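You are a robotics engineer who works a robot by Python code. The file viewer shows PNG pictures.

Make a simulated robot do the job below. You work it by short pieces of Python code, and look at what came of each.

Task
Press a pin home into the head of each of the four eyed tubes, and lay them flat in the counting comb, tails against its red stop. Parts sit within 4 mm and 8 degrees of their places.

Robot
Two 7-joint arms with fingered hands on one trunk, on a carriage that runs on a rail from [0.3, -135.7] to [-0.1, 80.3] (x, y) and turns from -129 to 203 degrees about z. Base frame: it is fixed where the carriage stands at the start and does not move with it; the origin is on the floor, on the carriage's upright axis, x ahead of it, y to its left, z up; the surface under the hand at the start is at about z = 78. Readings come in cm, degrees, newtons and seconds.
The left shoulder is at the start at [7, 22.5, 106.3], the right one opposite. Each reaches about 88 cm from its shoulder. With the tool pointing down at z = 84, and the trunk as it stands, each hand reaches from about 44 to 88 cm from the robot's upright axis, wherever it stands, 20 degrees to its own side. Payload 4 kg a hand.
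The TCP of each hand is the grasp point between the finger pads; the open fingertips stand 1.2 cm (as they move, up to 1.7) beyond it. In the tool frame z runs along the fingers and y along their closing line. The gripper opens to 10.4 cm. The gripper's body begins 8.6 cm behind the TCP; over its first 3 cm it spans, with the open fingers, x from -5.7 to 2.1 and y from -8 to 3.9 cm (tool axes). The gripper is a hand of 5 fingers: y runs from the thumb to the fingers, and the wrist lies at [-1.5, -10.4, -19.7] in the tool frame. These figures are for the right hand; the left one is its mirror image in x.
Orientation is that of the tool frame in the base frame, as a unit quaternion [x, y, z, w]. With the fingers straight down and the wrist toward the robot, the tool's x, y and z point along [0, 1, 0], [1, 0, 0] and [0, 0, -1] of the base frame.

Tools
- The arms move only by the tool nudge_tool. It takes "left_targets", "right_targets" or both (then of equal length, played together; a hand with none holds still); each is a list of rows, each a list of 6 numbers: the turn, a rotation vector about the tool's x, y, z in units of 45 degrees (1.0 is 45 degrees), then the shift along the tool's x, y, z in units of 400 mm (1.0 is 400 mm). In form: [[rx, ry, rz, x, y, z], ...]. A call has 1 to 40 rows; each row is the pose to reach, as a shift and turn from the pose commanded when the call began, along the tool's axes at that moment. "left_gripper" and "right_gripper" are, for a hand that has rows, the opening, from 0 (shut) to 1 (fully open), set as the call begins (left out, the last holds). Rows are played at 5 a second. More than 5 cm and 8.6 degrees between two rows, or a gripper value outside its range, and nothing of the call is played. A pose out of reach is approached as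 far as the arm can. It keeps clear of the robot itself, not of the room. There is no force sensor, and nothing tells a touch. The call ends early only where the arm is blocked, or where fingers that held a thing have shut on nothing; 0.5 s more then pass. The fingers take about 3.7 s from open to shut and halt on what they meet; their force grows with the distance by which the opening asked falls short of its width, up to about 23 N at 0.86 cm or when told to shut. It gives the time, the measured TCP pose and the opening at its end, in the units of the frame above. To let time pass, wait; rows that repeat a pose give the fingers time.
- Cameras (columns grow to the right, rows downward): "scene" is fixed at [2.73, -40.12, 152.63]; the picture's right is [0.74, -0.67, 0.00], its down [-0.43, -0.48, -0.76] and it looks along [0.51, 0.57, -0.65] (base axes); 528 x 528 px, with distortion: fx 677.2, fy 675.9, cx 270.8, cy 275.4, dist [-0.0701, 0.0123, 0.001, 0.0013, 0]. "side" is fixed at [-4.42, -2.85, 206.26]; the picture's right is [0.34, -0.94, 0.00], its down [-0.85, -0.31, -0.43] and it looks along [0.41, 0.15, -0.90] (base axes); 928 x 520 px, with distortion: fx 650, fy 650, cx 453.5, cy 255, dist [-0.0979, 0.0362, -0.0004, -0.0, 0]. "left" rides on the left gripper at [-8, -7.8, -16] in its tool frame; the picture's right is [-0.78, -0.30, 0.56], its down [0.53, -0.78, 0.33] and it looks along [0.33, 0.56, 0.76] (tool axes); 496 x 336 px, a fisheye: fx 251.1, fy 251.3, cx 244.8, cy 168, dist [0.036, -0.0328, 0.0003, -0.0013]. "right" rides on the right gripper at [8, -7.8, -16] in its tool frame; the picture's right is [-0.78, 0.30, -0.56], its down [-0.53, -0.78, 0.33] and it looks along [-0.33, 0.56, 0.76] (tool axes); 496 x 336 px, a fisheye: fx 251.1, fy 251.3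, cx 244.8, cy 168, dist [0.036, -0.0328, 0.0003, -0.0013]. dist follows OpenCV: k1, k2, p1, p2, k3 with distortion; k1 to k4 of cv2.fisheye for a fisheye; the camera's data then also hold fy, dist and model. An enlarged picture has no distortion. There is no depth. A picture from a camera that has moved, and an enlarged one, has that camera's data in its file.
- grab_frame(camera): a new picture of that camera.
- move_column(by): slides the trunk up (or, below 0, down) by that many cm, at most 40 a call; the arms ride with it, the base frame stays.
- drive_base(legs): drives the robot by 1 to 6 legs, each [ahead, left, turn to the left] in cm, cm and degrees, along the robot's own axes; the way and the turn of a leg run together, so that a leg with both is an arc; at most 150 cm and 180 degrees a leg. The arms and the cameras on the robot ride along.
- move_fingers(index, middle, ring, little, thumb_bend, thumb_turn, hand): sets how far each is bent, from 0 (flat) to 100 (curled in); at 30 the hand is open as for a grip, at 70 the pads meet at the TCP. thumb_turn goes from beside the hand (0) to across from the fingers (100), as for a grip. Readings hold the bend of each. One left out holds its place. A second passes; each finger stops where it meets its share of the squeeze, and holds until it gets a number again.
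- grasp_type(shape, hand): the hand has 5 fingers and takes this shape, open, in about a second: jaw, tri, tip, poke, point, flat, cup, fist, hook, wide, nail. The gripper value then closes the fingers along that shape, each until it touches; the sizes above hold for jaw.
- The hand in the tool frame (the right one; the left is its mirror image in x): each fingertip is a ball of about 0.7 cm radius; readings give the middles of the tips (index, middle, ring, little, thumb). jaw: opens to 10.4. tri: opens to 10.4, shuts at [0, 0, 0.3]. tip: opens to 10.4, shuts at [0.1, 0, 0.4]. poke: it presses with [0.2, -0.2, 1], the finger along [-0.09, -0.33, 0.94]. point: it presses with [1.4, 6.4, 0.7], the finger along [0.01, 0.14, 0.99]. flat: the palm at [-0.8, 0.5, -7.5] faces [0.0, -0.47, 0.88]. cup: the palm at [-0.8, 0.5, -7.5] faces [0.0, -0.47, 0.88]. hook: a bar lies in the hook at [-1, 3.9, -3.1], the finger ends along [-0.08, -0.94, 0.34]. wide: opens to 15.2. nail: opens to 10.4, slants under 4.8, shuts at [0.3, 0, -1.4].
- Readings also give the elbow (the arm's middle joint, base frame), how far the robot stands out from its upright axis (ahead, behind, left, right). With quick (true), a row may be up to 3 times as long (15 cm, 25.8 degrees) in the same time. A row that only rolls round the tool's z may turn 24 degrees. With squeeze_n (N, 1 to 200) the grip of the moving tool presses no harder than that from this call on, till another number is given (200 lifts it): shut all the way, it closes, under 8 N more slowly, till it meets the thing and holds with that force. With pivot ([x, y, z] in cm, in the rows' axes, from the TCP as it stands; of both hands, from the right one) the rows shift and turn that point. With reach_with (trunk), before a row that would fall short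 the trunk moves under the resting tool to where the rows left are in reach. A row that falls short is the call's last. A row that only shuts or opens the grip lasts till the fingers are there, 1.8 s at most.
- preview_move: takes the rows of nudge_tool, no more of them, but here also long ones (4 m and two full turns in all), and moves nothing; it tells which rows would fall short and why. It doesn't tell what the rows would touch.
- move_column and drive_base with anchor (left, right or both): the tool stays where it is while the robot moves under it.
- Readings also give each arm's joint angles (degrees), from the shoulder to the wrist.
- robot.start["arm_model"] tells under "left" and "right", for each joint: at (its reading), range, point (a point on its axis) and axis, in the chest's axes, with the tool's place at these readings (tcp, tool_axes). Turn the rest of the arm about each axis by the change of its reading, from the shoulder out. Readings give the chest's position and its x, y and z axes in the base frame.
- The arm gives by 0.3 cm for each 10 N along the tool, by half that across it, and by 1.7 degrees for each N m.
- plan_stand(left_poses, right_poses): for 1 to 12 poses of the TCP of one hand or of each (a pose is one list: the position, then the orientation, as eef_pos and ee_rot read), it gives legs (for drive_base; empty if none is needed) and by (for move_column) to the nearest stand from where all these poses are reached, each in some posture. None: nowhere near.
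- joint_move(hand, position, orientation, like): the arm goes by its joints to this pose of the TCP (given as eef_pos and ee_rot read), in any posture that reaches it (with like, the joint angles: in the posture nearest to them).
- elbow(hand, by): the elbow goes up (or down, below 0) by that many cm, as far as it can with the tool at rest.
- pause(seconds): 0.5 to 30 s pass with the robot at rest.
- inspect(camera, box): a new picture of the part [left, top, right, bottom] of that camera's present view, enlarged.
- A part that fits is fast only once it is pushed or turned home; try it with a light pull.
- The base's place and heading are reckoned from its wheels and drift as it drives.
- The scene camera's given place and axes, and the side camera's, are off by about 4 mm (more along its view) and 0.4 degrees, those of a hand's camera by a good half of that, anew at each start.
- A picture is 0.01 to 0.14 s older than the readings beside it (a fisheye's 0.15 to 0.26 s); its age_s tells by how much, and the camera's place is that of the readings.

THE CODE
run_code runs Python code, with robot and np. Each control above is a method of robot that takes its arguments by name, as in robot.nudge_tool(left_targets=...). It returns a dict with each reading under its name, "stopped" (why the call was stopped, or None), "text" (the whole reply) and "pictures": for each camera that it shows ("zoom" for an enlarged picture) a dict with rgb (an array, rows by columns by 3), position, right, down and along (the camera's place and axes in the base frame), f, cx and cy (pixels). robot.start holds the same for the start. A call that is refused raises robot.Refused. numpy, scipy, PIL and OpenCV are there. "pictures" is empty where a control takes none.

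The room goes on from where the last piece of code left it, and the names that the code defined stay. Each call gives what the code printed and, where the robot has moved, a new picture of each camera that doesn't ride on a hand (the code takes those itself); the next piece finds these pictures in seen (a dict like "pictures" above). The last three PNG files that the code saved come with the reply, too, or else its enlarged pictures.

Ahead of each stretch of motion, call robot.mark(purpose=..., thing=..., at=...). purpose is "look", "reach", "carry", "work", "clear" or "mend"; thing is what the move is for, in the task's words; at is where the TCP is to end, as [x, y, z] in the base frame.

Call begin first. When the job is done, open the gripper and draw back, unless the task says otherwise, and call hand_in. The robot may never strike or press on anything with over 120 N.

Request:
begin()

```text
The code runs in /workdir/runs/start0.
t: 0.0
left_eef_pos: [53.51, 32.41, 109.78]
left_ee_rot: [0.707, 0.708, 0.001, -0.001]
left_width: 10.4
left_shape: jaw
left_bend: [30.0, 30.0, 30.0, 30.0, 30.0, 97.0]
left_fingertips: [[-0.58, 5.82, 0.32], [1.11, 5.85, 0.39], [2.77, 6.01, 0.03], [4.36, 5.7, -1.91], [-0.03, -5.9, 0.17]]
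left_joint angles: [78.7, 49.0, -28.0, 102.9, 63.4, -115.2, 31.2]
left_elbow: [29.93, 47.32, 103.42]
right_eef_pos: [53.98, -15.56, 110.21]
right_ee_rot: [0.707, 0.707, 0.0, 0.0]
right_width: 10.39
right_shape: jaw
right_bend: [30.0, 30.0, 30.0, 30.0, 30.0, 97.0]
right_fingertips: [[0.61, 5.79, 0.26], [-1.13, 5.9, 0.38], [-2.8, 5.9, -0.04], [-4.31, 5.72, -1.93], [0.05, -5.91, 0.15]]
right_joint angles: [101.2, 38.5, -61.3, 103.9, -107.1, 105.8, -122.0]
right_elbow: [33.88, -42.23, 112.7]
trunk travel left (down, up): [-55.8, 38.2]
robot x, y, heading: [-0.14, -0.04, -0.1]
stands out: [61.6, 22.8, 102.3, 157.7]
chest position: [-0.02, 0.05, 106.28]
chest axes: [[1.0, 0.0, 0.0], [0.0, 1.0, 0.0], [0.0, 0.0, 1.0]]
at 0 s; pictures: scene, side
```

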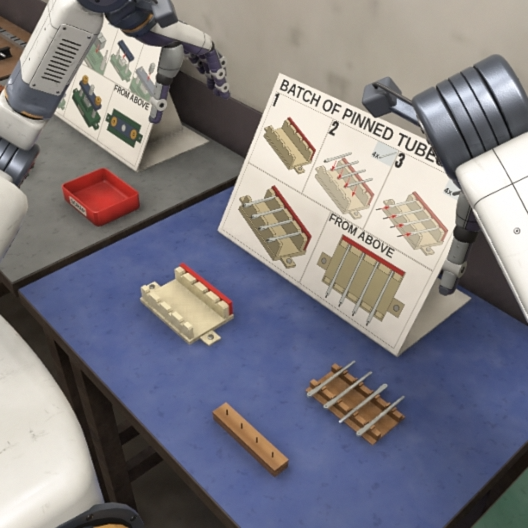

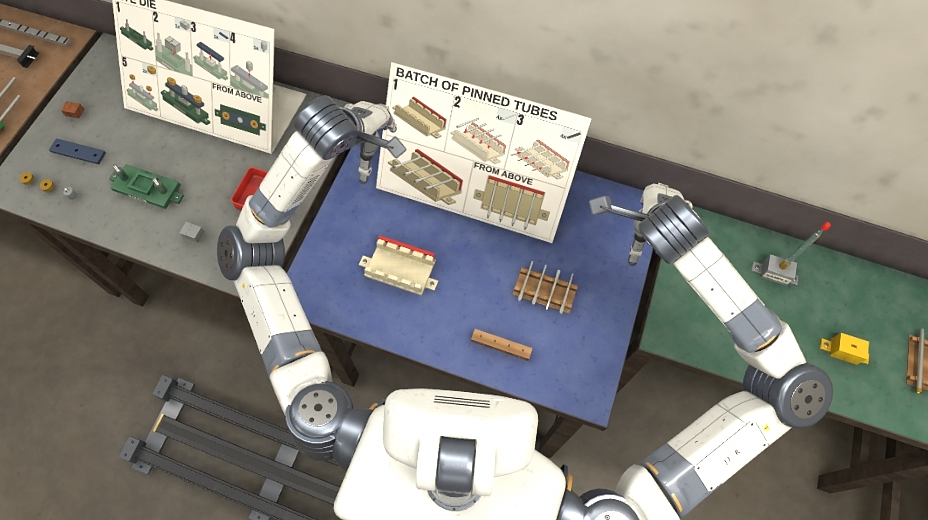

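```python
from PIL import Image
import cv2
def save(p,name):
    Image.fromarray(p['rgb']).save(name)
Z={}
for n,(cam,box) in dict(card=('scene',[215,70,475,360]),card2=('side',[375,55,595,245]),comb=('scene',[130,250,245,355])).items():
    r=robot.inspect(camera=cam,box=box); Z[n]=r['pictures']['zoom']; save(Z[n],n+'.png'); print(Z[n]['rgb'].shape,{k:v for k,v in Z[n].items() if k!='rgb'})
print(robot.start.keys())
print(robot.start['arm_model'])
```

```text
(528, 528, 3) {'position': array([  2.73, -40.12, 152.63]), 'right': array([ 0.7414, -0.6711,  0.    ]), 'down': array([-0.4339, -0.4794, -0.7628]), 'along': array([ 0.5119,  0.5656, -0.6466]), 'f': 1217.3, 'cx': 128.8, 'cy': 374.7, 'age_s': 0.083}
(518, 928, 3) {'position': array([ -4.42,  -2.85, 206.26]), 'right': array([ 0.3395, -0.9406,  0.    ]), 'down': array([-0.848 , -0.3061, -0.4326]), 'along': array([ 0.4069,  0.1469, -0.9016]), 'f': 1748.8, 'cx': 377.6, 'cy': 545.2, 'age_s': 0.101}
(528, 528, 3) {'position': array([  2.73, -40.12, 152.63]), 'right': array([ 0.7414, -0.6711,  0.    ]), 'down': array([-0.4339, -0.4794, -0.7628]), 'along': array([ 0.5119,  0.5656, -0.6466]), 'f': 3092.3, 'cx': 645.9, 'cy': 139.6, 'age_s': 0.083}
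dict_keys(['stopped', 'text', 't', 'left_eef_pos', 'left_ee_rot', 'left_width', 'left_shape', 'left_bend', 'left_fingertips', 'left_joint angles', 'left_elbow', 'right_eef_pos', 'right_ee_rot', 'right_width', 'right_shape', 'right_bend', 'right_fingertips', 'right_joint angles', 'right_elbow', 'trunk travel left (down, up)', 'robot x, y, heading', 'stands out', 'chest position', 'chest axes', 'pictures', 'arm_model'])
{'left': {'at': [78.73, 48.99, -27.98, 102.91, 63.42, -115.17, 31.22], 'range': [[-66.0, 170.0], [-23.0, 147.0], [-147.0, 147.0], [2.0, 144.0], [-164.0, 164.0], [-115.0, 115.0], [-172.0, 172.0]], 'point': [[7.0, 15.5, 0.0], [7.0, 22.5, 0.0], [13.56, 30.2, -1.31], [29.92, 47.54, -2.77], [35.12, 44.07, 5.59], [43.02, 33.87, 23.11], [46.32, 33.87, 18.72]], 'axis': [[0.0, -1.0, 0.0], [0.1954, 0.0, 0.9807], [-0.6435, -0.7546, 0.1282], [0.5618, -0.5795, -0.5904], [-0.3628, 0.4688, -0.8054], [-0.4134, -0.8555, -0.3117], [-0.6015, -0.0003, 0.7989]], 'slides': [False, False, False, False, False, False, False], 'tcp': [53.45, 32.38, 3.38], 'tool_axes': [[-0.0007, 1.0, -0.0001], [1.0, 0.0007, -0.0004], [-0.0004, -0.0001, -1.0]]}, 'right': {'at': [101.2, 38.48, -61.26, 103.93, -107.14, 105.78, -122.01], 'range': [[-66.0, 170.0], [-23.0, 147.0], [-147.0, 147.0], [2.0, 144.0], [-164.0, 164.0], [-115.0, 115.0], [-172.0, 172.0]], 'point': [[7.0, -15.5, 0.0], [7.0, -22.5, 0.0], [14.83, -28.85, 1.55], [33.99, -42.29, 6.33], [38.19, -34.81, 12.27], [43.5, -17.05, 23.67], [46.81, -17.05, 19.28]], 'axis': [[0.0, -1.0, 0.0], [0.1943, 0.0, -0.9809], [0.7679, -0.6223, 0.1521], [-0.4639, -0.3764, 0.8019], [0.244, 0.8159, 0.5241], [-0.6771, 0.5302, -0.5103], [0.6018, -0.0001, -0.7987]], 'slides': [False, False, False, False, False, False, False], 'tcp': [53.94, -15.55, 3.95], 'tool_axes':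 [[0.0002, 1.0, 0.0], [1.0, -0.0002, 0.0], [0.0, 0.0, -1.0]]}}
at 0 s; pictures: card.png, card2.png, comb.png
```

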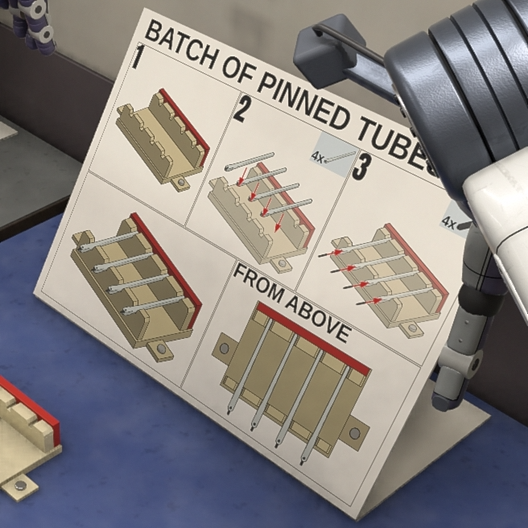

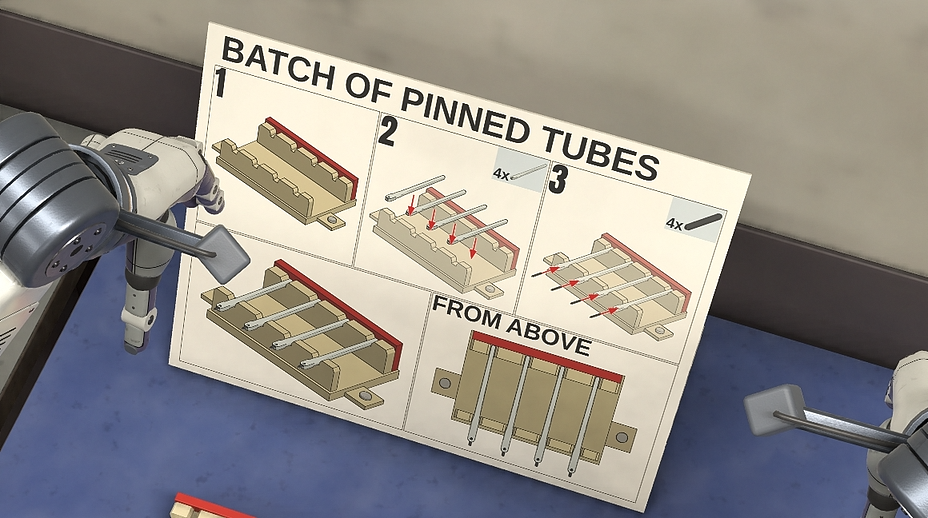

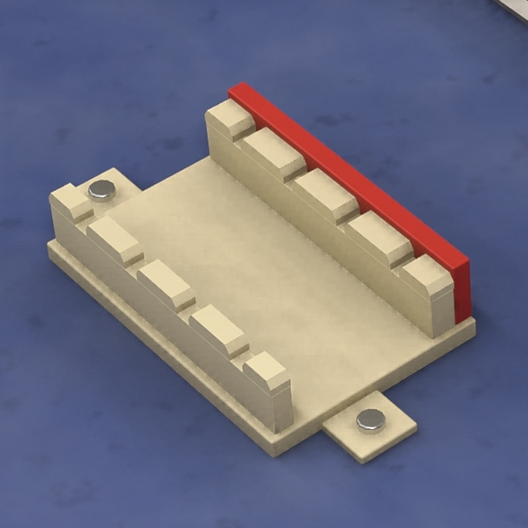

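```python
for n,(cam,box) in dict(tubes=('scene',[300,345,410,455]),pins=('scene',[205,390,295,480]),tubes2=('side',[490,252,605,322])).items():
    r=robot.inspect(camera=cam,box=box); Z[n]=r['pictures']['zoom']; save(Z[n],n+'.png'); print(Z[n]['rgb'].shape,{k:v for k,v in Z[n].items() if k!='rgb'})
```

```text
(528, 528, 3) {'position': array([  2.73, -40.12, 152.63]), 'right': array([ 0.7414, -0.6711,  0.    ]), 'down': array([-0.4339, -0.4794, -0.7628]), 'along': array([ 0.5119,  0.5656, -0.6466]), 'f': 3212.4, 'cx': -137.7, 'cy': -330.9, 'age_s': 0.083}
(528, 528, 3) {'position': array([  2.73, -40.12, 152.63]), 'right': array([ 0.7414, -0.6711,  0.    ]), 'down': array([-0.4339, -0.4794, -0.7628]), 'along': array([ 0.5119,  0.5656, -0.6466]), 'f': 3918.1, 'cx': 385.7, 'cy': -665.6, 'age_s': 0.083}
(518, 928, 3) {'position': array([ -4.42,  -2.85, 206.26]), 'right': array([ 0.3395, -0.9406,  0.    ]), 'down': array([-0.848 , -0.3061, -0.4326]), 'along': array([ 0.4069,  0.1469, -0.9016]), 'f': 4783.0, 'cx': -231.5, 'cy': 21.8, 'age_s': 0.101}
at 0 s; pictures: tubes.png, pins.png, tubes2.png
```

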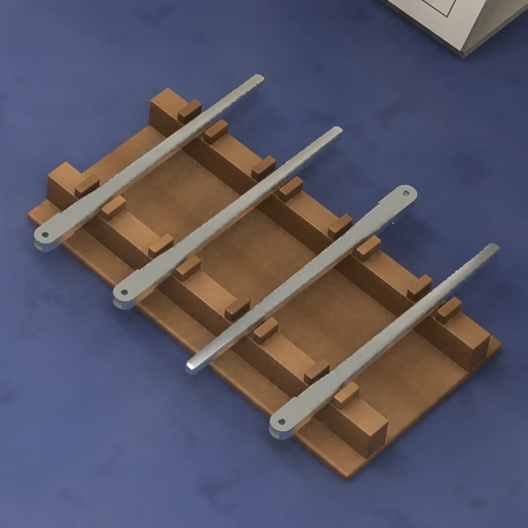

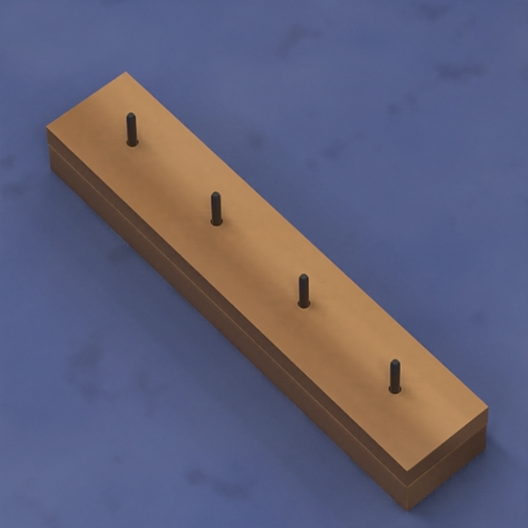

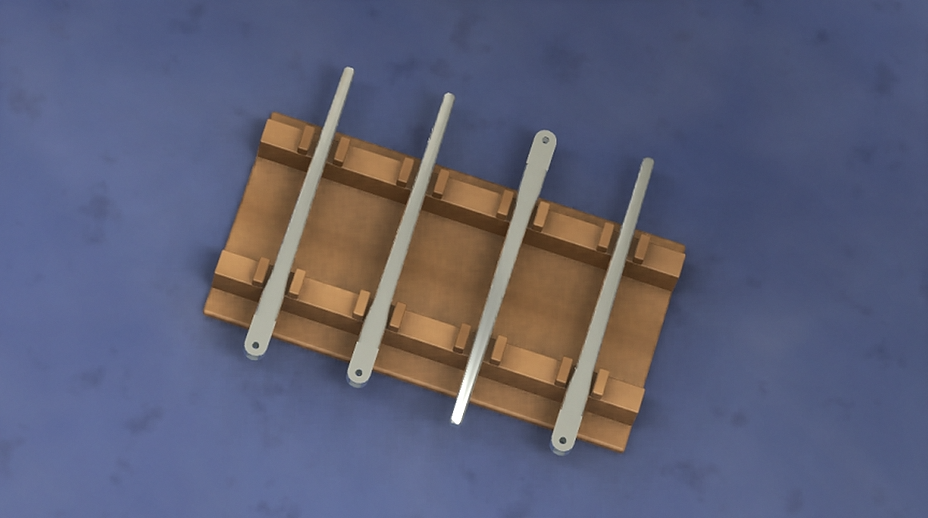

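```python
for n,(cam,box) in dict(c1=('scene',[312,240,402,330]),c2=('side',[465,168,560,235]),c3=('side',[485,100,585,180])).items():
    r=robot.inspect(camera=cam,box=box); Z[n]=r['pictures']['zoom']; save(Z[n],n+'.png')
```

```text
at 0 s; pictures: c1.png, c2.png, c3.png
```

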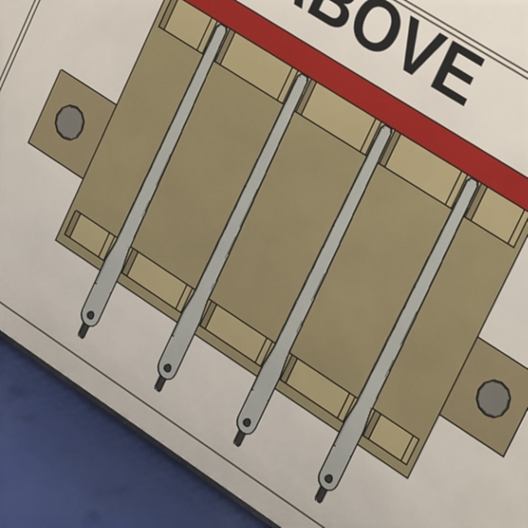

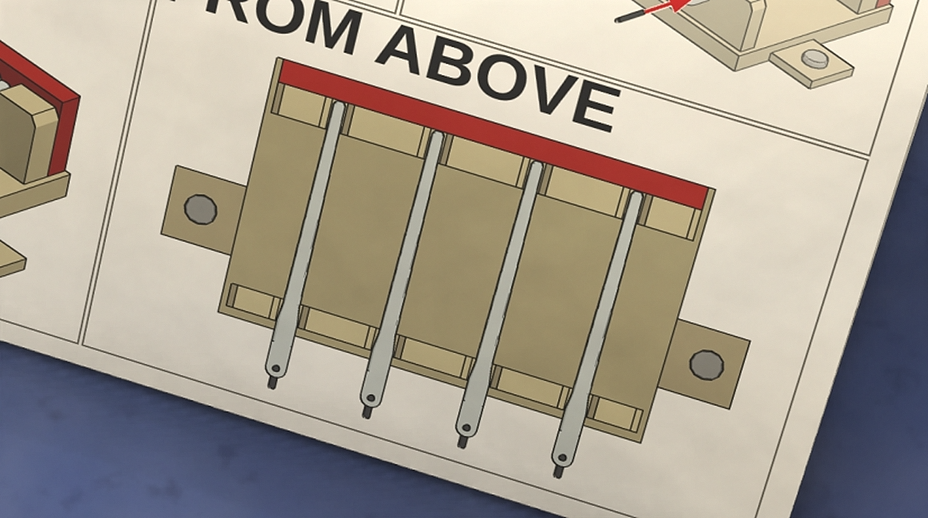

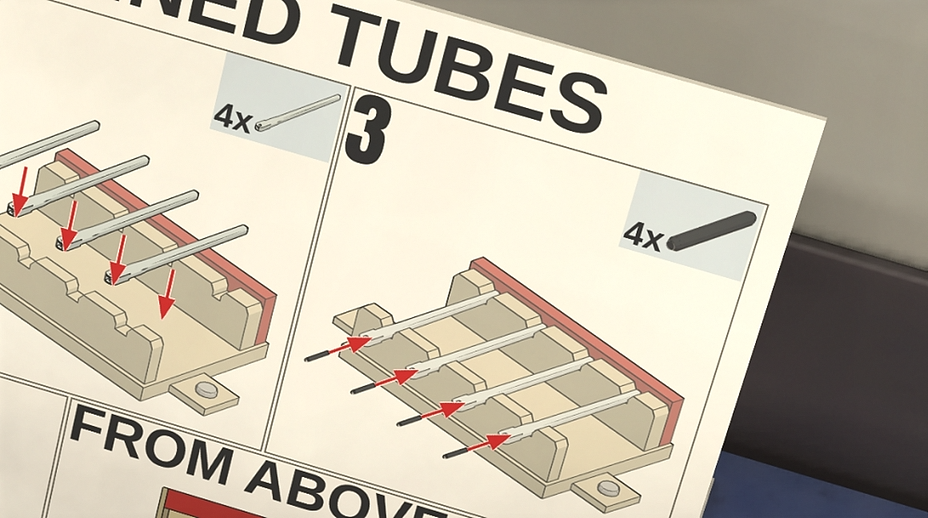

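```python
for n,(cam,box) in dict(h1=('scene',[302,382,340,420]),h2=('scene',[335,410,373,448]),c4=('side',[385,150,445,195])).items():
    r=robot.inspect(camera=cam,box=box); Z[n]=r['pictures']['zoom']; save(Z[n],n+'.png')
```

```text
at 0 s; pictures: h1.png, h2.png, c4.png
```

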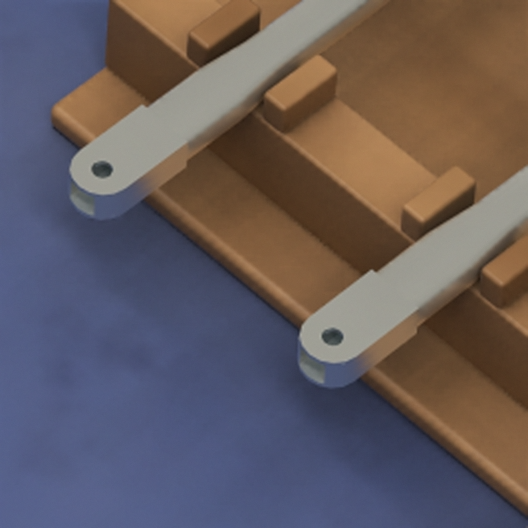

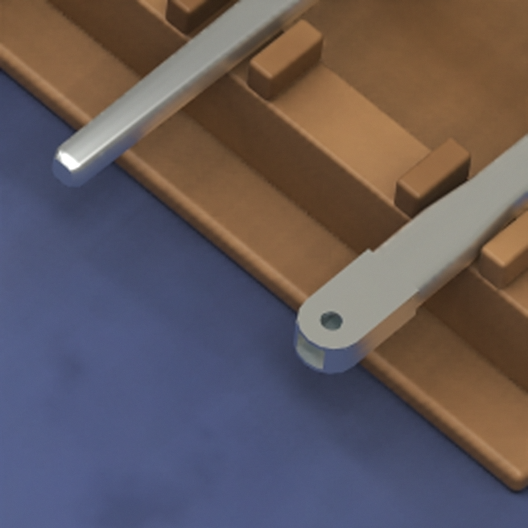

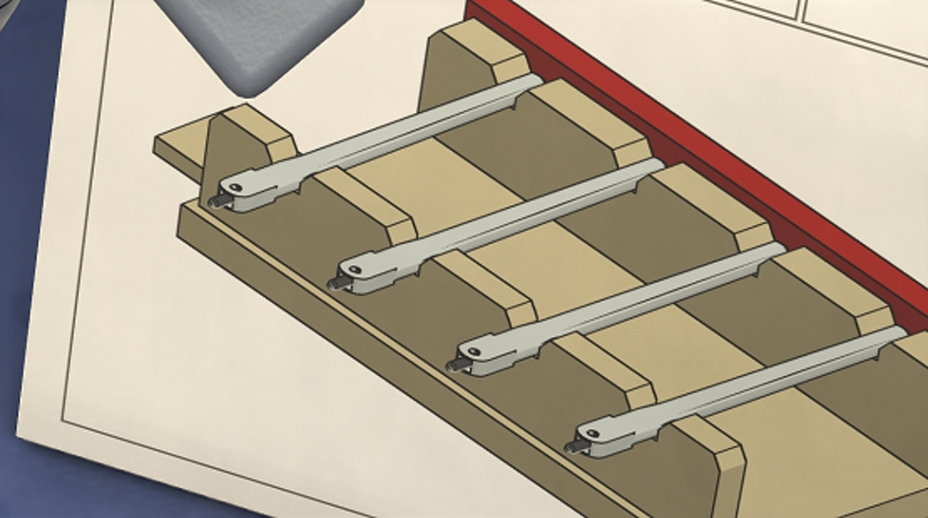

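```python
for n,(cam,box) in dict(pins2=('side',[455,318,550,372]),comb2=('side',[340,228,460,300]),p3=('scene',[218,400,256,438])).items():
    r=robot.inspect(camera=cam,box=box); Z[n]=r['pictures']['zoom']; save(Z[n],n+'.png')
```

```text
at 0 s; pictures: pins2.png, comb2.png, p3.png
```

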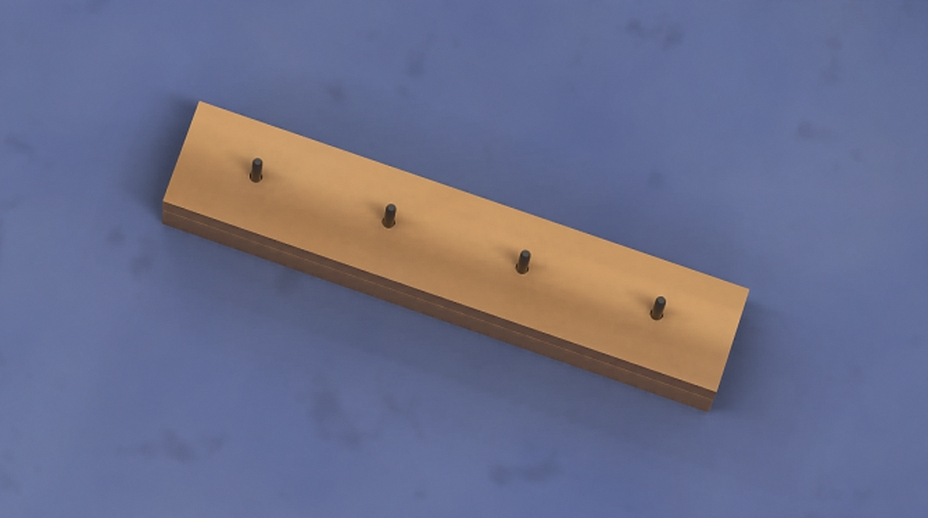

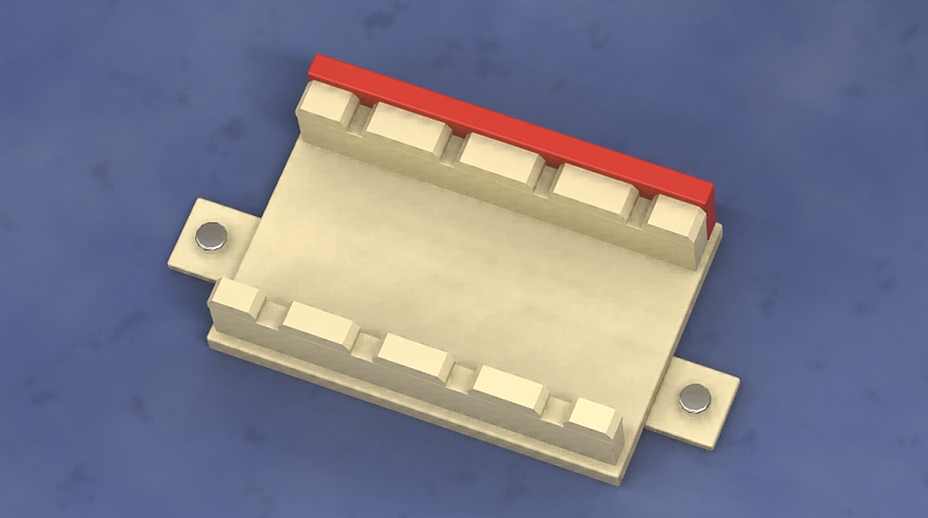

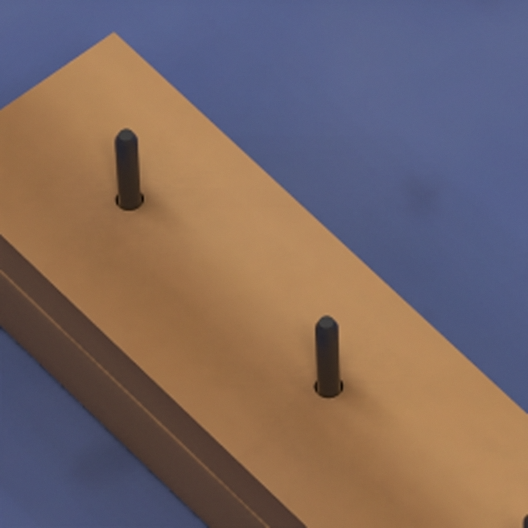

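```python
for c in ['left','right']:
    r=robot.grab_frame(camera=c); Z[c+'0']=r['pictures'][c]; 
    Image.fromarray(Z[c+'0']['rgb']).resize((992,672),Image.LANCZOS).save(c+'0.png'); print({k:v for k,v in Z[c+'0'].items() if k!='rgb'})
```

```text
{'position': array([ 45.62,  24.28, 125.74]), 'right': array([-0.2952, -0.7766, -0.5566]), 'down': array([-0.7766,  0.5343, -0.3337]), 'along': array([ 0.5565,  0.3338, -0.7608]), 'f': 251.1, 'cx': 244.8, 'cy': 168.0, 'fy': 251.3, 'dist': array([ 0.036 , -0.0328,  0.0003, -0.0013]), 'model': 'fisheye', 'age_s': 0.226}
{'position': array([ 46.14,  -7.44, 126.17]), 'right': array([ 0.2966, -0.7761,  0.5566]), 'down': array([-0.7768, -0.535 , -0.3321]), 'along': array([ 0.5555, -0.3339, -0.7616]), 'f': 251.1, 'cx': 244.8, 'cy': 168.0, 'fy': 251.3, 'dist': array([ 0.036 , -0.0328,  0.0003, -0.0013]), 'model': 'fisheye', 'age_s': 0.173}
at 0 s; pictures: left0.png, right0.png
```

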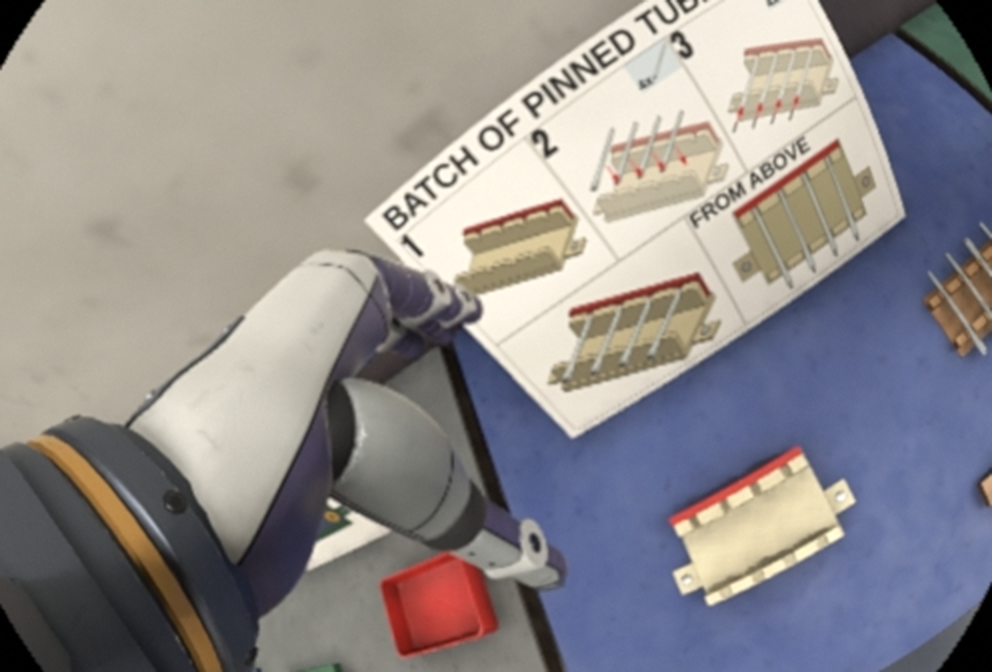

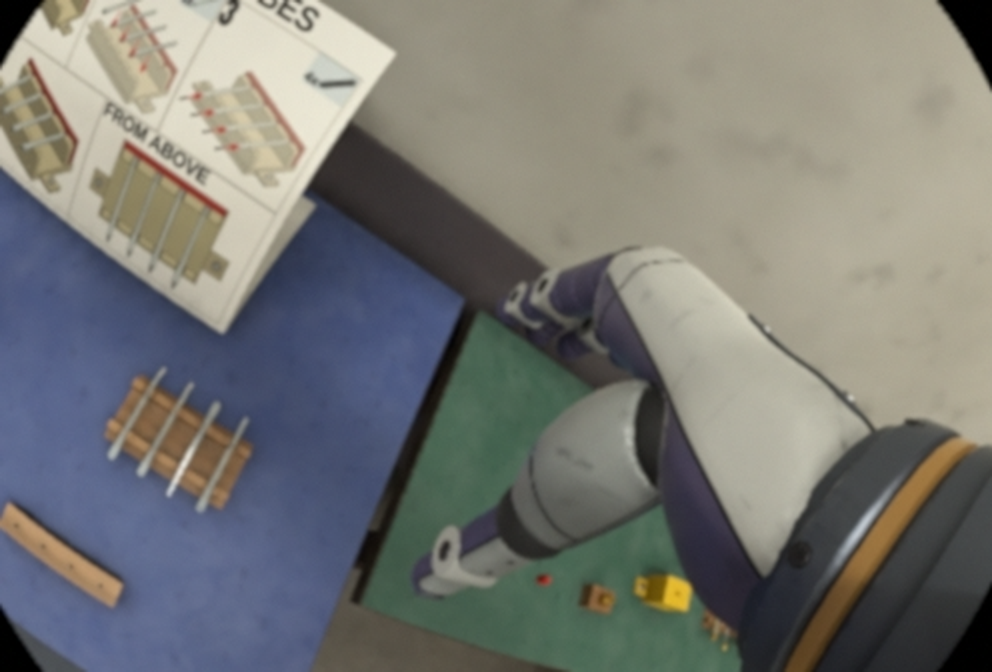

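```python
np.set_printoptions(precision=3,suppress=True,linewidth=150)
def ray(p,uv):
    d=p['along']+p['right']*(uv[0]-p['cx'])/p['f']+p['down']*(uv[1]-p['cy'])/p['f']
    return np.array(p['position'],float),d/np.linalg.norm(d)
def proj(p,X):
    d=np.array(X)-p['position']; z=d@p['along']
    return np.stack([p['cx']+p['f']*(d@p['right'])/z,p['cy']+p['f']*(d@p['down'])/z],-1)
def tri(*obs):
    A=np.zeros((3,3));b=np.zeros(3);R=[]
    for p,uv in obs:
        o,d=ray(p,uv);M=np.eye(3)-np.outer(d,d);A+=M;b+=M@o;R.append((o,M))
    X=np.linalg.solve(A,b)
    return X,[round(float(np.linalg.norm(M@(X-o))),3) for o,M in R]
def onz(p,uv,z):
    o,d=ray(p,uv);return o+d*(z-o[2])/d[2]
pairs=dict(
 pin1t=('pins',(131,115),'pins2',(257.5,161)),pin2t=('pins',(216,194),'pins2',(391,207)),pin3t=('pins',(304,277),'pins2',(525.5,253)),pin4t=('pins',(395.5,362),'pins2',(660.5,299)),
 pin1b=('pins',(132,143),'pins2',(256,177)),pin2b=('pins',(216.5,222),'pins2',(389,223)),pin3b=('pins',(304,304.5),'pins2',(522.5,269)),pin4b=('pins',(395,390),'pins2',(657,315)),
 blkA=('pins',(126,71),'pins2',(199,101)),blkB=('pins',(46,127),'pins2',(163,201)),blkC=('pins',(408,471),'pins2',(716,392)),blkD=('pins',(489,407),'pins2',(749,289)),blkCb=('pins',(408,512),'pins2',(710,411)),
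 eye1=('tubes',(45,234.5),'tubes2',(255.5,345)),eye2=('tubes',(124.5,292),'tubes2',(358.5,372.5)),eye3=('tubes',(406,193),'tubes2',(545.5,140)),eye4=('tubes',(282,422),'tubes2',(563,440.5)),
 tail1=('tubes',(262,76),'tubes2',(349,68)),tail2=('tubes',(341,128),'tubes2',(449,94)),tail3=('tubes',(189,368),'tubes2',(456,422)),tail4=('tubes',(497,245),'tubes2',(649,159)),
 rackA=('tubes',(347,477),'tubes2',(624,450)),rackB=('tubes',(27,214),'tubes2',(205,312)),
 redA=('comb',(243,82),'comb2',(317,53)),redB=('comb',(228,91),'comb2',(308,74)),redC=('comb',(470,259),'comb2',(714,184)),redD=('comb',(456,268),'comb2',(708,206)),
 bolt1=('comb',(101.5,188),'comb2',(211,235)),bolt2=('comb',(370.5,418.5),'comb2',(695,398)),
 baseA=('comb',(275,445),'comb2',(619,477)),baseB=('comb',(48,245),'comb2',(207,339)))
P={}
for k,(a,u,b,v) in pairs.items():
    P[k],e=tri((Z[a],u),(Z[b],v)); print(k,P[k],e)
```

```text
pin1t [37.108  6.345 80.385] [0.233, 0.233]
pin2t [37.129  3.346 80.331] [0.223, 0.223]
pin3t [37.158  0.347 80.244] [0.226, 0.226]
pin4t [37.187 -2.647 80.186] [0.221, 0.221]
pin1b [37.078  6.331 79.401] [0.237, 0.237]
pin2b [37.092  3.321 79.362] [0.227, 0.227]
pin3b [37.115  0.322 79.291] [0.223, 0.223]
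pin4b [37.142 -2.681 79.226] [0.22, 0.22]
blkA [38.283  8.038 79.446] [0.225, 0.225]
blkB [35.88   8.03  79.417] [0.241, 0.241]
blkC [35.981 -4.361 79.172] [0.208, 0.208]
blkD [38.393 -4.358 79.163] [0.208, 0.208]
blkCb [36.002 -4.377 77.635] [0.233, 0.233]
eye1 [47.699  1.36  79.48 ] [0.2, 0.2]
eye2 [47.93  -1.641 79.415] [0.188, 0.188]
eye3 [56.743 -4.65  79.398] [0.174, 0.174]
eye4 [47.985 -7.668 79.281] [0.178, 0.178]
tail1 [57.039  1.384 79.377] [0.161, 0.161]
tail2 [57.28  -1.609 79.302] [0.146, 0.146]
tail3 [47.472 -4.661 79.251] [0.212, 0.212]
tail4 [57.27  -7.652 79.265] [0.148, 0.148]
rackA [48.935 -9.439 77.7  ] [0.196, 0.196]
rackB [48.749  3.089 78.052] [0.222, 0.222]
redA [50.51  34.137 81.707] [0.265, 0.265]
redB [49.803 34.124 81.668] [0.245, 0.245]
redC [50.599 21.421 81.54 ] [0.212, 0.212]
redD [49.854 21.306 81.64 ] [0.178, 0.178]
bolt1 [44.944 35.57  78.94 ] [0.273, 0.273]
bolt2 [45.018 20.02  78.721] [0.245, 0.245]
baseA [41.933 21.238 78.652] [0.232, 0.232]
baseB [41.787 34.336 78.896] [0.255, 0.255]
at 0 s; pictures: none, as the robot has not moved
```

```python
def zoom(cam,box,n=None):
    r=robot.inspect(camera=cam,box=[float(b) for b in box]); p=r['pictures']['zoom']; p['cam']=cam
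    if n: Z[n]=p; save(p,n+'.png')
    return p
zoom('scene',[258,443,292,477],'p4')
zoom('side',[510,130,556,176],'c5')
zoom('scene',[318,285,378,330],'c6')
for n in ['p4','c5','c6']: print(Z[n]['rgb'].shape,Z[n]['f'])
```

```text
(528, 528, 3) 10091.6
(518, 928, 3) 7228.6
(528, 528, 3) 5944.7
at 0 s; pictures: p4.png, c5.png, c6.png
```

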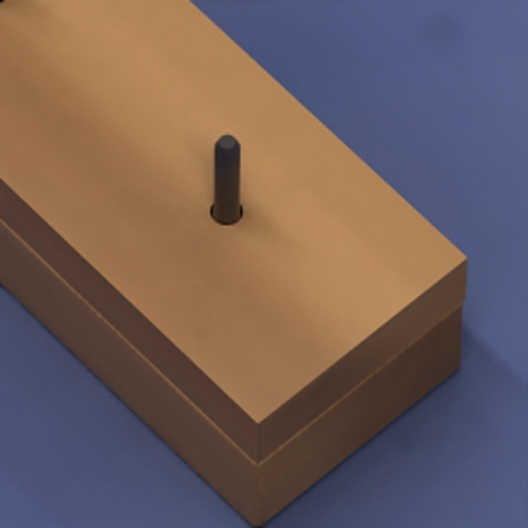

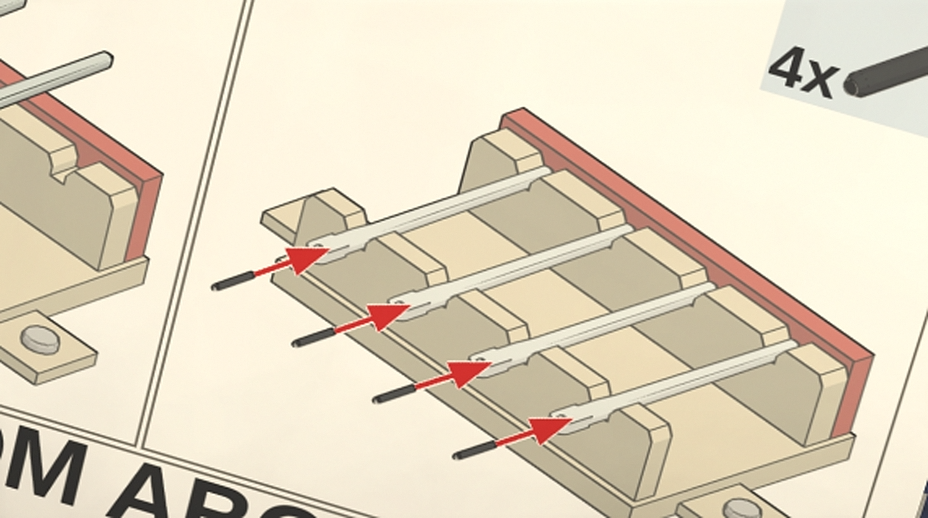

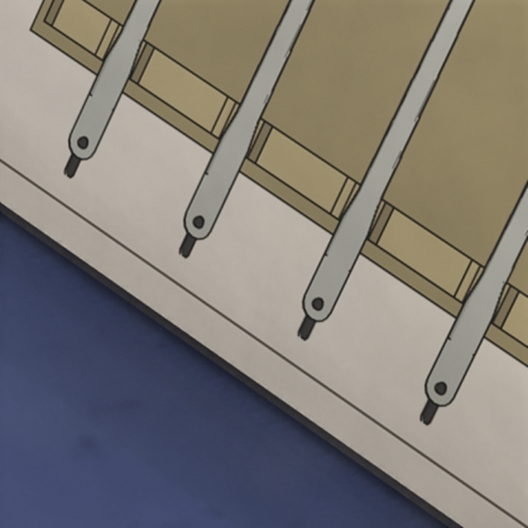

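```python
# card plane by triangulation
cp=[tri((Z['c1'],a),(Z['c2'],b))[0] for a,b in [((69.5,122),(200.5,209.5)),((493,398.5),(706.5,365.5)),((91,315),(276,368.5)),((329,478.5),(563.5,457.5)),((220,26),(339,102)),((473,180),(638,192))]]
cp=np.array(cp);c0=cp.mean(0);u,s,vt=np.linalg.svd(cp-c0);n=vt[2];print(cp,s,n)
e1=cp[1]-cp[0];L=np.linalg.norm(e1);e1/=L;e2=np.cross(n,e1);e2*=-np.sign(e2[2]);sc=L/15.55
gx,gy=np.meshgrid(np.arange(1000),np.arange(800))
X=c0+sc*(e1*((gx-500)/55)[...,None]+e2*((gy-400)/55)[...,None])
uv=proj(Z['c1'],X).astype(np.float32)
im=cv2.remap(Z['c1']['rgb'],uv[...,0],uv[...,1],cv2.INTER_CUBIC);Image.fromarray(im).save('rect.png')
```

```text
[[66.157 16.961 83.905]
 [66.33   2.03  83.682]
 [64.054 13.804 80.118]
 [64.144  5.172 80.021]
 [68.454 13.839 87.848]
 [68.596  5.195 87.723]] [13.644  8.896  0.031] [-0.867 -0.018  0.497]
at 0 s; pictures: rect.png
```

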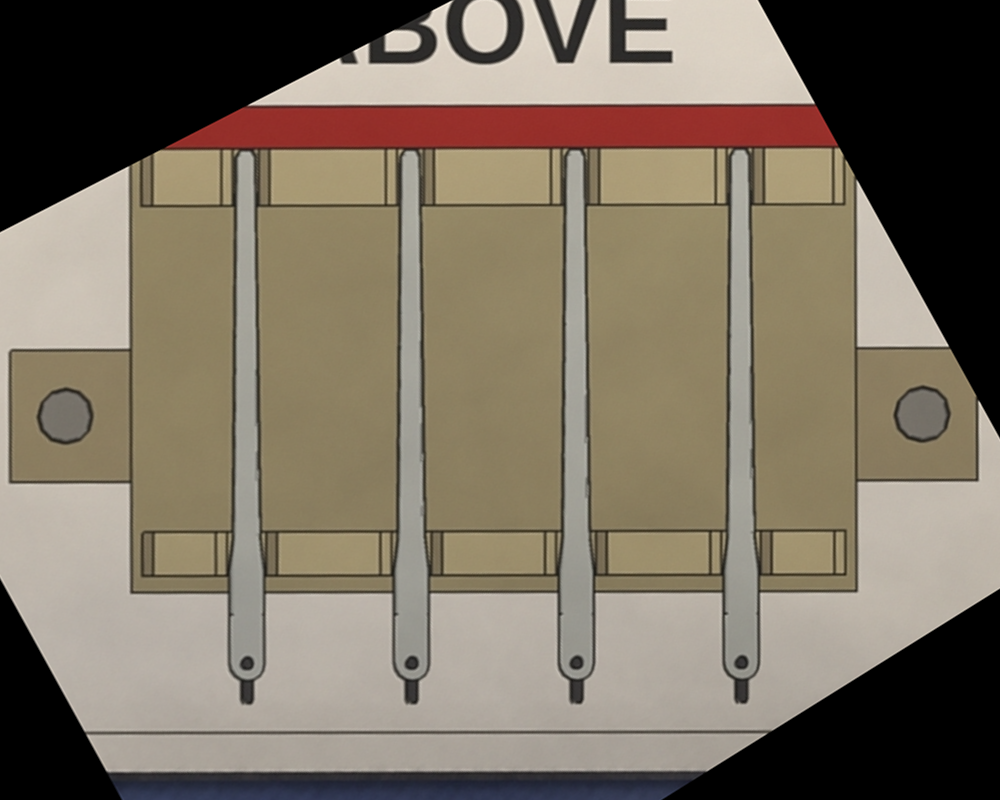

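```python
from scipy.spatial.transform import Rotation as Rot, Slerp
from scipy.optimize import least_squares
AM=robot.start['arm_model']
def fk(h,q,chest=np.array([0,0,106.28]),hd=0):
    m=AM[h];R=Rot.from_euler('z',hd,degrees=True).as_matrix();t=np.array(chest,float);pts=[]
    for i in range(7):
        p=np.array(m['point'][i]);a=np.array(m['axis'][i]);pts.append(R@p+t)
        Ri=Rot.from_rotvec(a*np.radians(q[i]-m['at'][i])).as_matrix()
        t=t+R@(p-Ri@p);R=R@Ri
    return R@np.array(m['tcp'])+t,R@np.array(m['tool_axes']).T,np.array(pts)
def ik(h,p,R,q0,chest=np.array([0,0,106.28]),hd=0,w=0.002):
    rg=np.array(AM[h]['range'])
    def f(q):
        pp,RR,_=fk(h,q,chest,hd)
        return np.r_[pp-p,Rot.from_matrix(RR@R.T).as_rotvec()*30,w*(q-q0)]
    s=least_squares(f,np.clip(q0,rg[:,0]+1.1,rg[:,1]-1.1),bounds=(rg[:,0]+1,rg[:,1]-1),max_nfev=60)
    return s.x,np.linalg.norm(s.fun[:6])
def Rax(a,d): return Rot.from_euler(a,d,degrees=True).as_matrix()
a=12
R0=np.array([[-1,0,0],[0,1,0],[0,0,-1.]]).T   # left hand, wrist at -y, head (-x) on little finger side (+x tool)
Rpick=Rax('y',a)@R0
print(Rpick)
Rrev=Rax('z',180)@Rpick
def Rpress(yaw): return Rax('z',yaw)@Rax('y',-90)@Rpick
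print(Rpress(-90))
S=robot.start
def cur(r,h='left'): return np.array(r[h+'_eef_pos']),Rot.from_quat(r[h+'_ee_rot']).as_matrix()
def row(p0,R0_,p,R): return list(np.r_[Rot.from_matrix(R0_.T@R).as_rotvec()/(np.pi/4),R0_.T@(np.array(p)-p0)/40])
def pose(p,R): return [float(v) for v in np.r_[p,Rot.from_matrix(R).as_quat()]]
poses=[([53,1.4,79.5],Rpick),([53,-7.6,79.5],Rpick),([51.5,-4.6,79.5],Rrev),([37,6.3,85],Rpress(-90)),([37,-2.7,85],Rpress(-90)),([45.5,32,81],Rpick),([45.5,23,81],Rpick)]
print(robot.plan_stand(left_poses=[pose(*x) for x in poses])['text'])
p0,Rc=cur(S)
for p,R in poses:
    print(robot.preview_move(left_targets=[row(p0,Rc,p,R)])['text'])
# table edges
sc=S['pictures']['scene'];print({k:v for k,v in sc.items() if k!='rgb'})
for uv in [(18,290),(237,527),(232,190),(398,357),(218,232),(279,75)]: print(uv,onz(sc,uv,77.9))
```

```text
[[-0.978  0.    -0.208]
 [ 0.     1.     0.   ]
 [ 0.208  0.    -0.978]]
[[-0.     1.     0.   ]
 [ 0.208  0.    -0.978]
 [-0.978  0.    -0.208]]
legs: [[0.04, -22.32, 0.0]]
by: 0.0
every row is in reach
left fingertips at the last pose, as now bent (base frame): [[53.4, 7.1, 79.1], [51.8, 7.2, 79.3], [50.2, 7.3, 80.1], [49.1, 7.0, 82.2], [52.9, -4.6, 79.3]]
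left hand would fall short: row 1 (row 1: the arm would meet the robot's body; short by 0.3 cm and 1.0 degrees; no clear posture reaches the last pose from here; it does with the tool turned by [-15.0, 0.0, 3.0] degrees about the base axes; with reach_with the robot looks for a place from which the rows are in reach)
left fingertips at the last pose, as now bent (base frame): [[53.4, -1.9, 79.1], [51.7, -1.8, 79.3], [50.2, -1.7, 80.1], [49.1, -2.0, 82.3], [52.9, -13.6, 79.3]]
every row is in reach
left fingertips at the last pose, as now bent (base frame): [[50.9, -10.5, 79.1], [52.6, -10.6, 79.4], [54.1, -10.7, 80.1], [55.2, -10.4, 82.3], [51.5, 1.2, 79.3]]
every row is in reach
left fingertips at the last pose, as now bent (base frame): [[42.7, 5.8, 85.5], [42.8, 6.0, 83.8], [42.9, 6.8, 82.2], [42.6, 8.9, 81.2], [31.0, 6.0, 84.9]]
every row is in reach
left fingertips at the last pose, as now bent (base frame): [[42.7, -3.2, 85.5], [42.8, -3.0, 83.8], [42.9, -2.2, 82.3], [42.6, -0.1, 81.2], [31.0, -3.0, 85.0]]
every row is in reach
left fingertips at the last pose, as now bent (base frame): [[46.0, 37.7, 80.5], [44.3, 37.8, 80.7], [42.7, 37.9, 81.5], [41.6, 37.6, 83.6], [45.4, 26.0, 80.7]]
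every row is in reach
left fingertips at the last pose, as now bent (base frame): [[46.0, 28.7, 80.5], [44.3, 28.8, 80.8], [42.7, 28.9, 81.5], [41.6, 28.6, 83.7], [45.4, 17.0, 80.8]]
{'position': array([  2.73, -40.12, 152.63]), 'right': array([ 0.741, -0.671,  0.   ]), 'down': array([-0.434, -0.479, -0.763]), 'along': array([ 0.512,  0.566, -0.647]), 'f': 677.2, 'cx': 270.8, 'cy': 275.4, 'fy': 675.9, 'dist': array([-0.07 ,  0.012,  0.001,  0.001,  0.   ]), 'model': 'radial', 'age_s': 0.083}
(18, 290) [28.177 50.698 77.9  ]
(237, 527) [27.936 -6.292 77.9  ]
(232, 190) [73.894 50.102 77.9  ]
(398, 357) [63.33  -1.488 77.9  ]
(218, 232) [62.98  40.978 77.9  ]
(279, 75) [118.017  84.056  77.9  ]
at 0 s; pictures: scene, side
```

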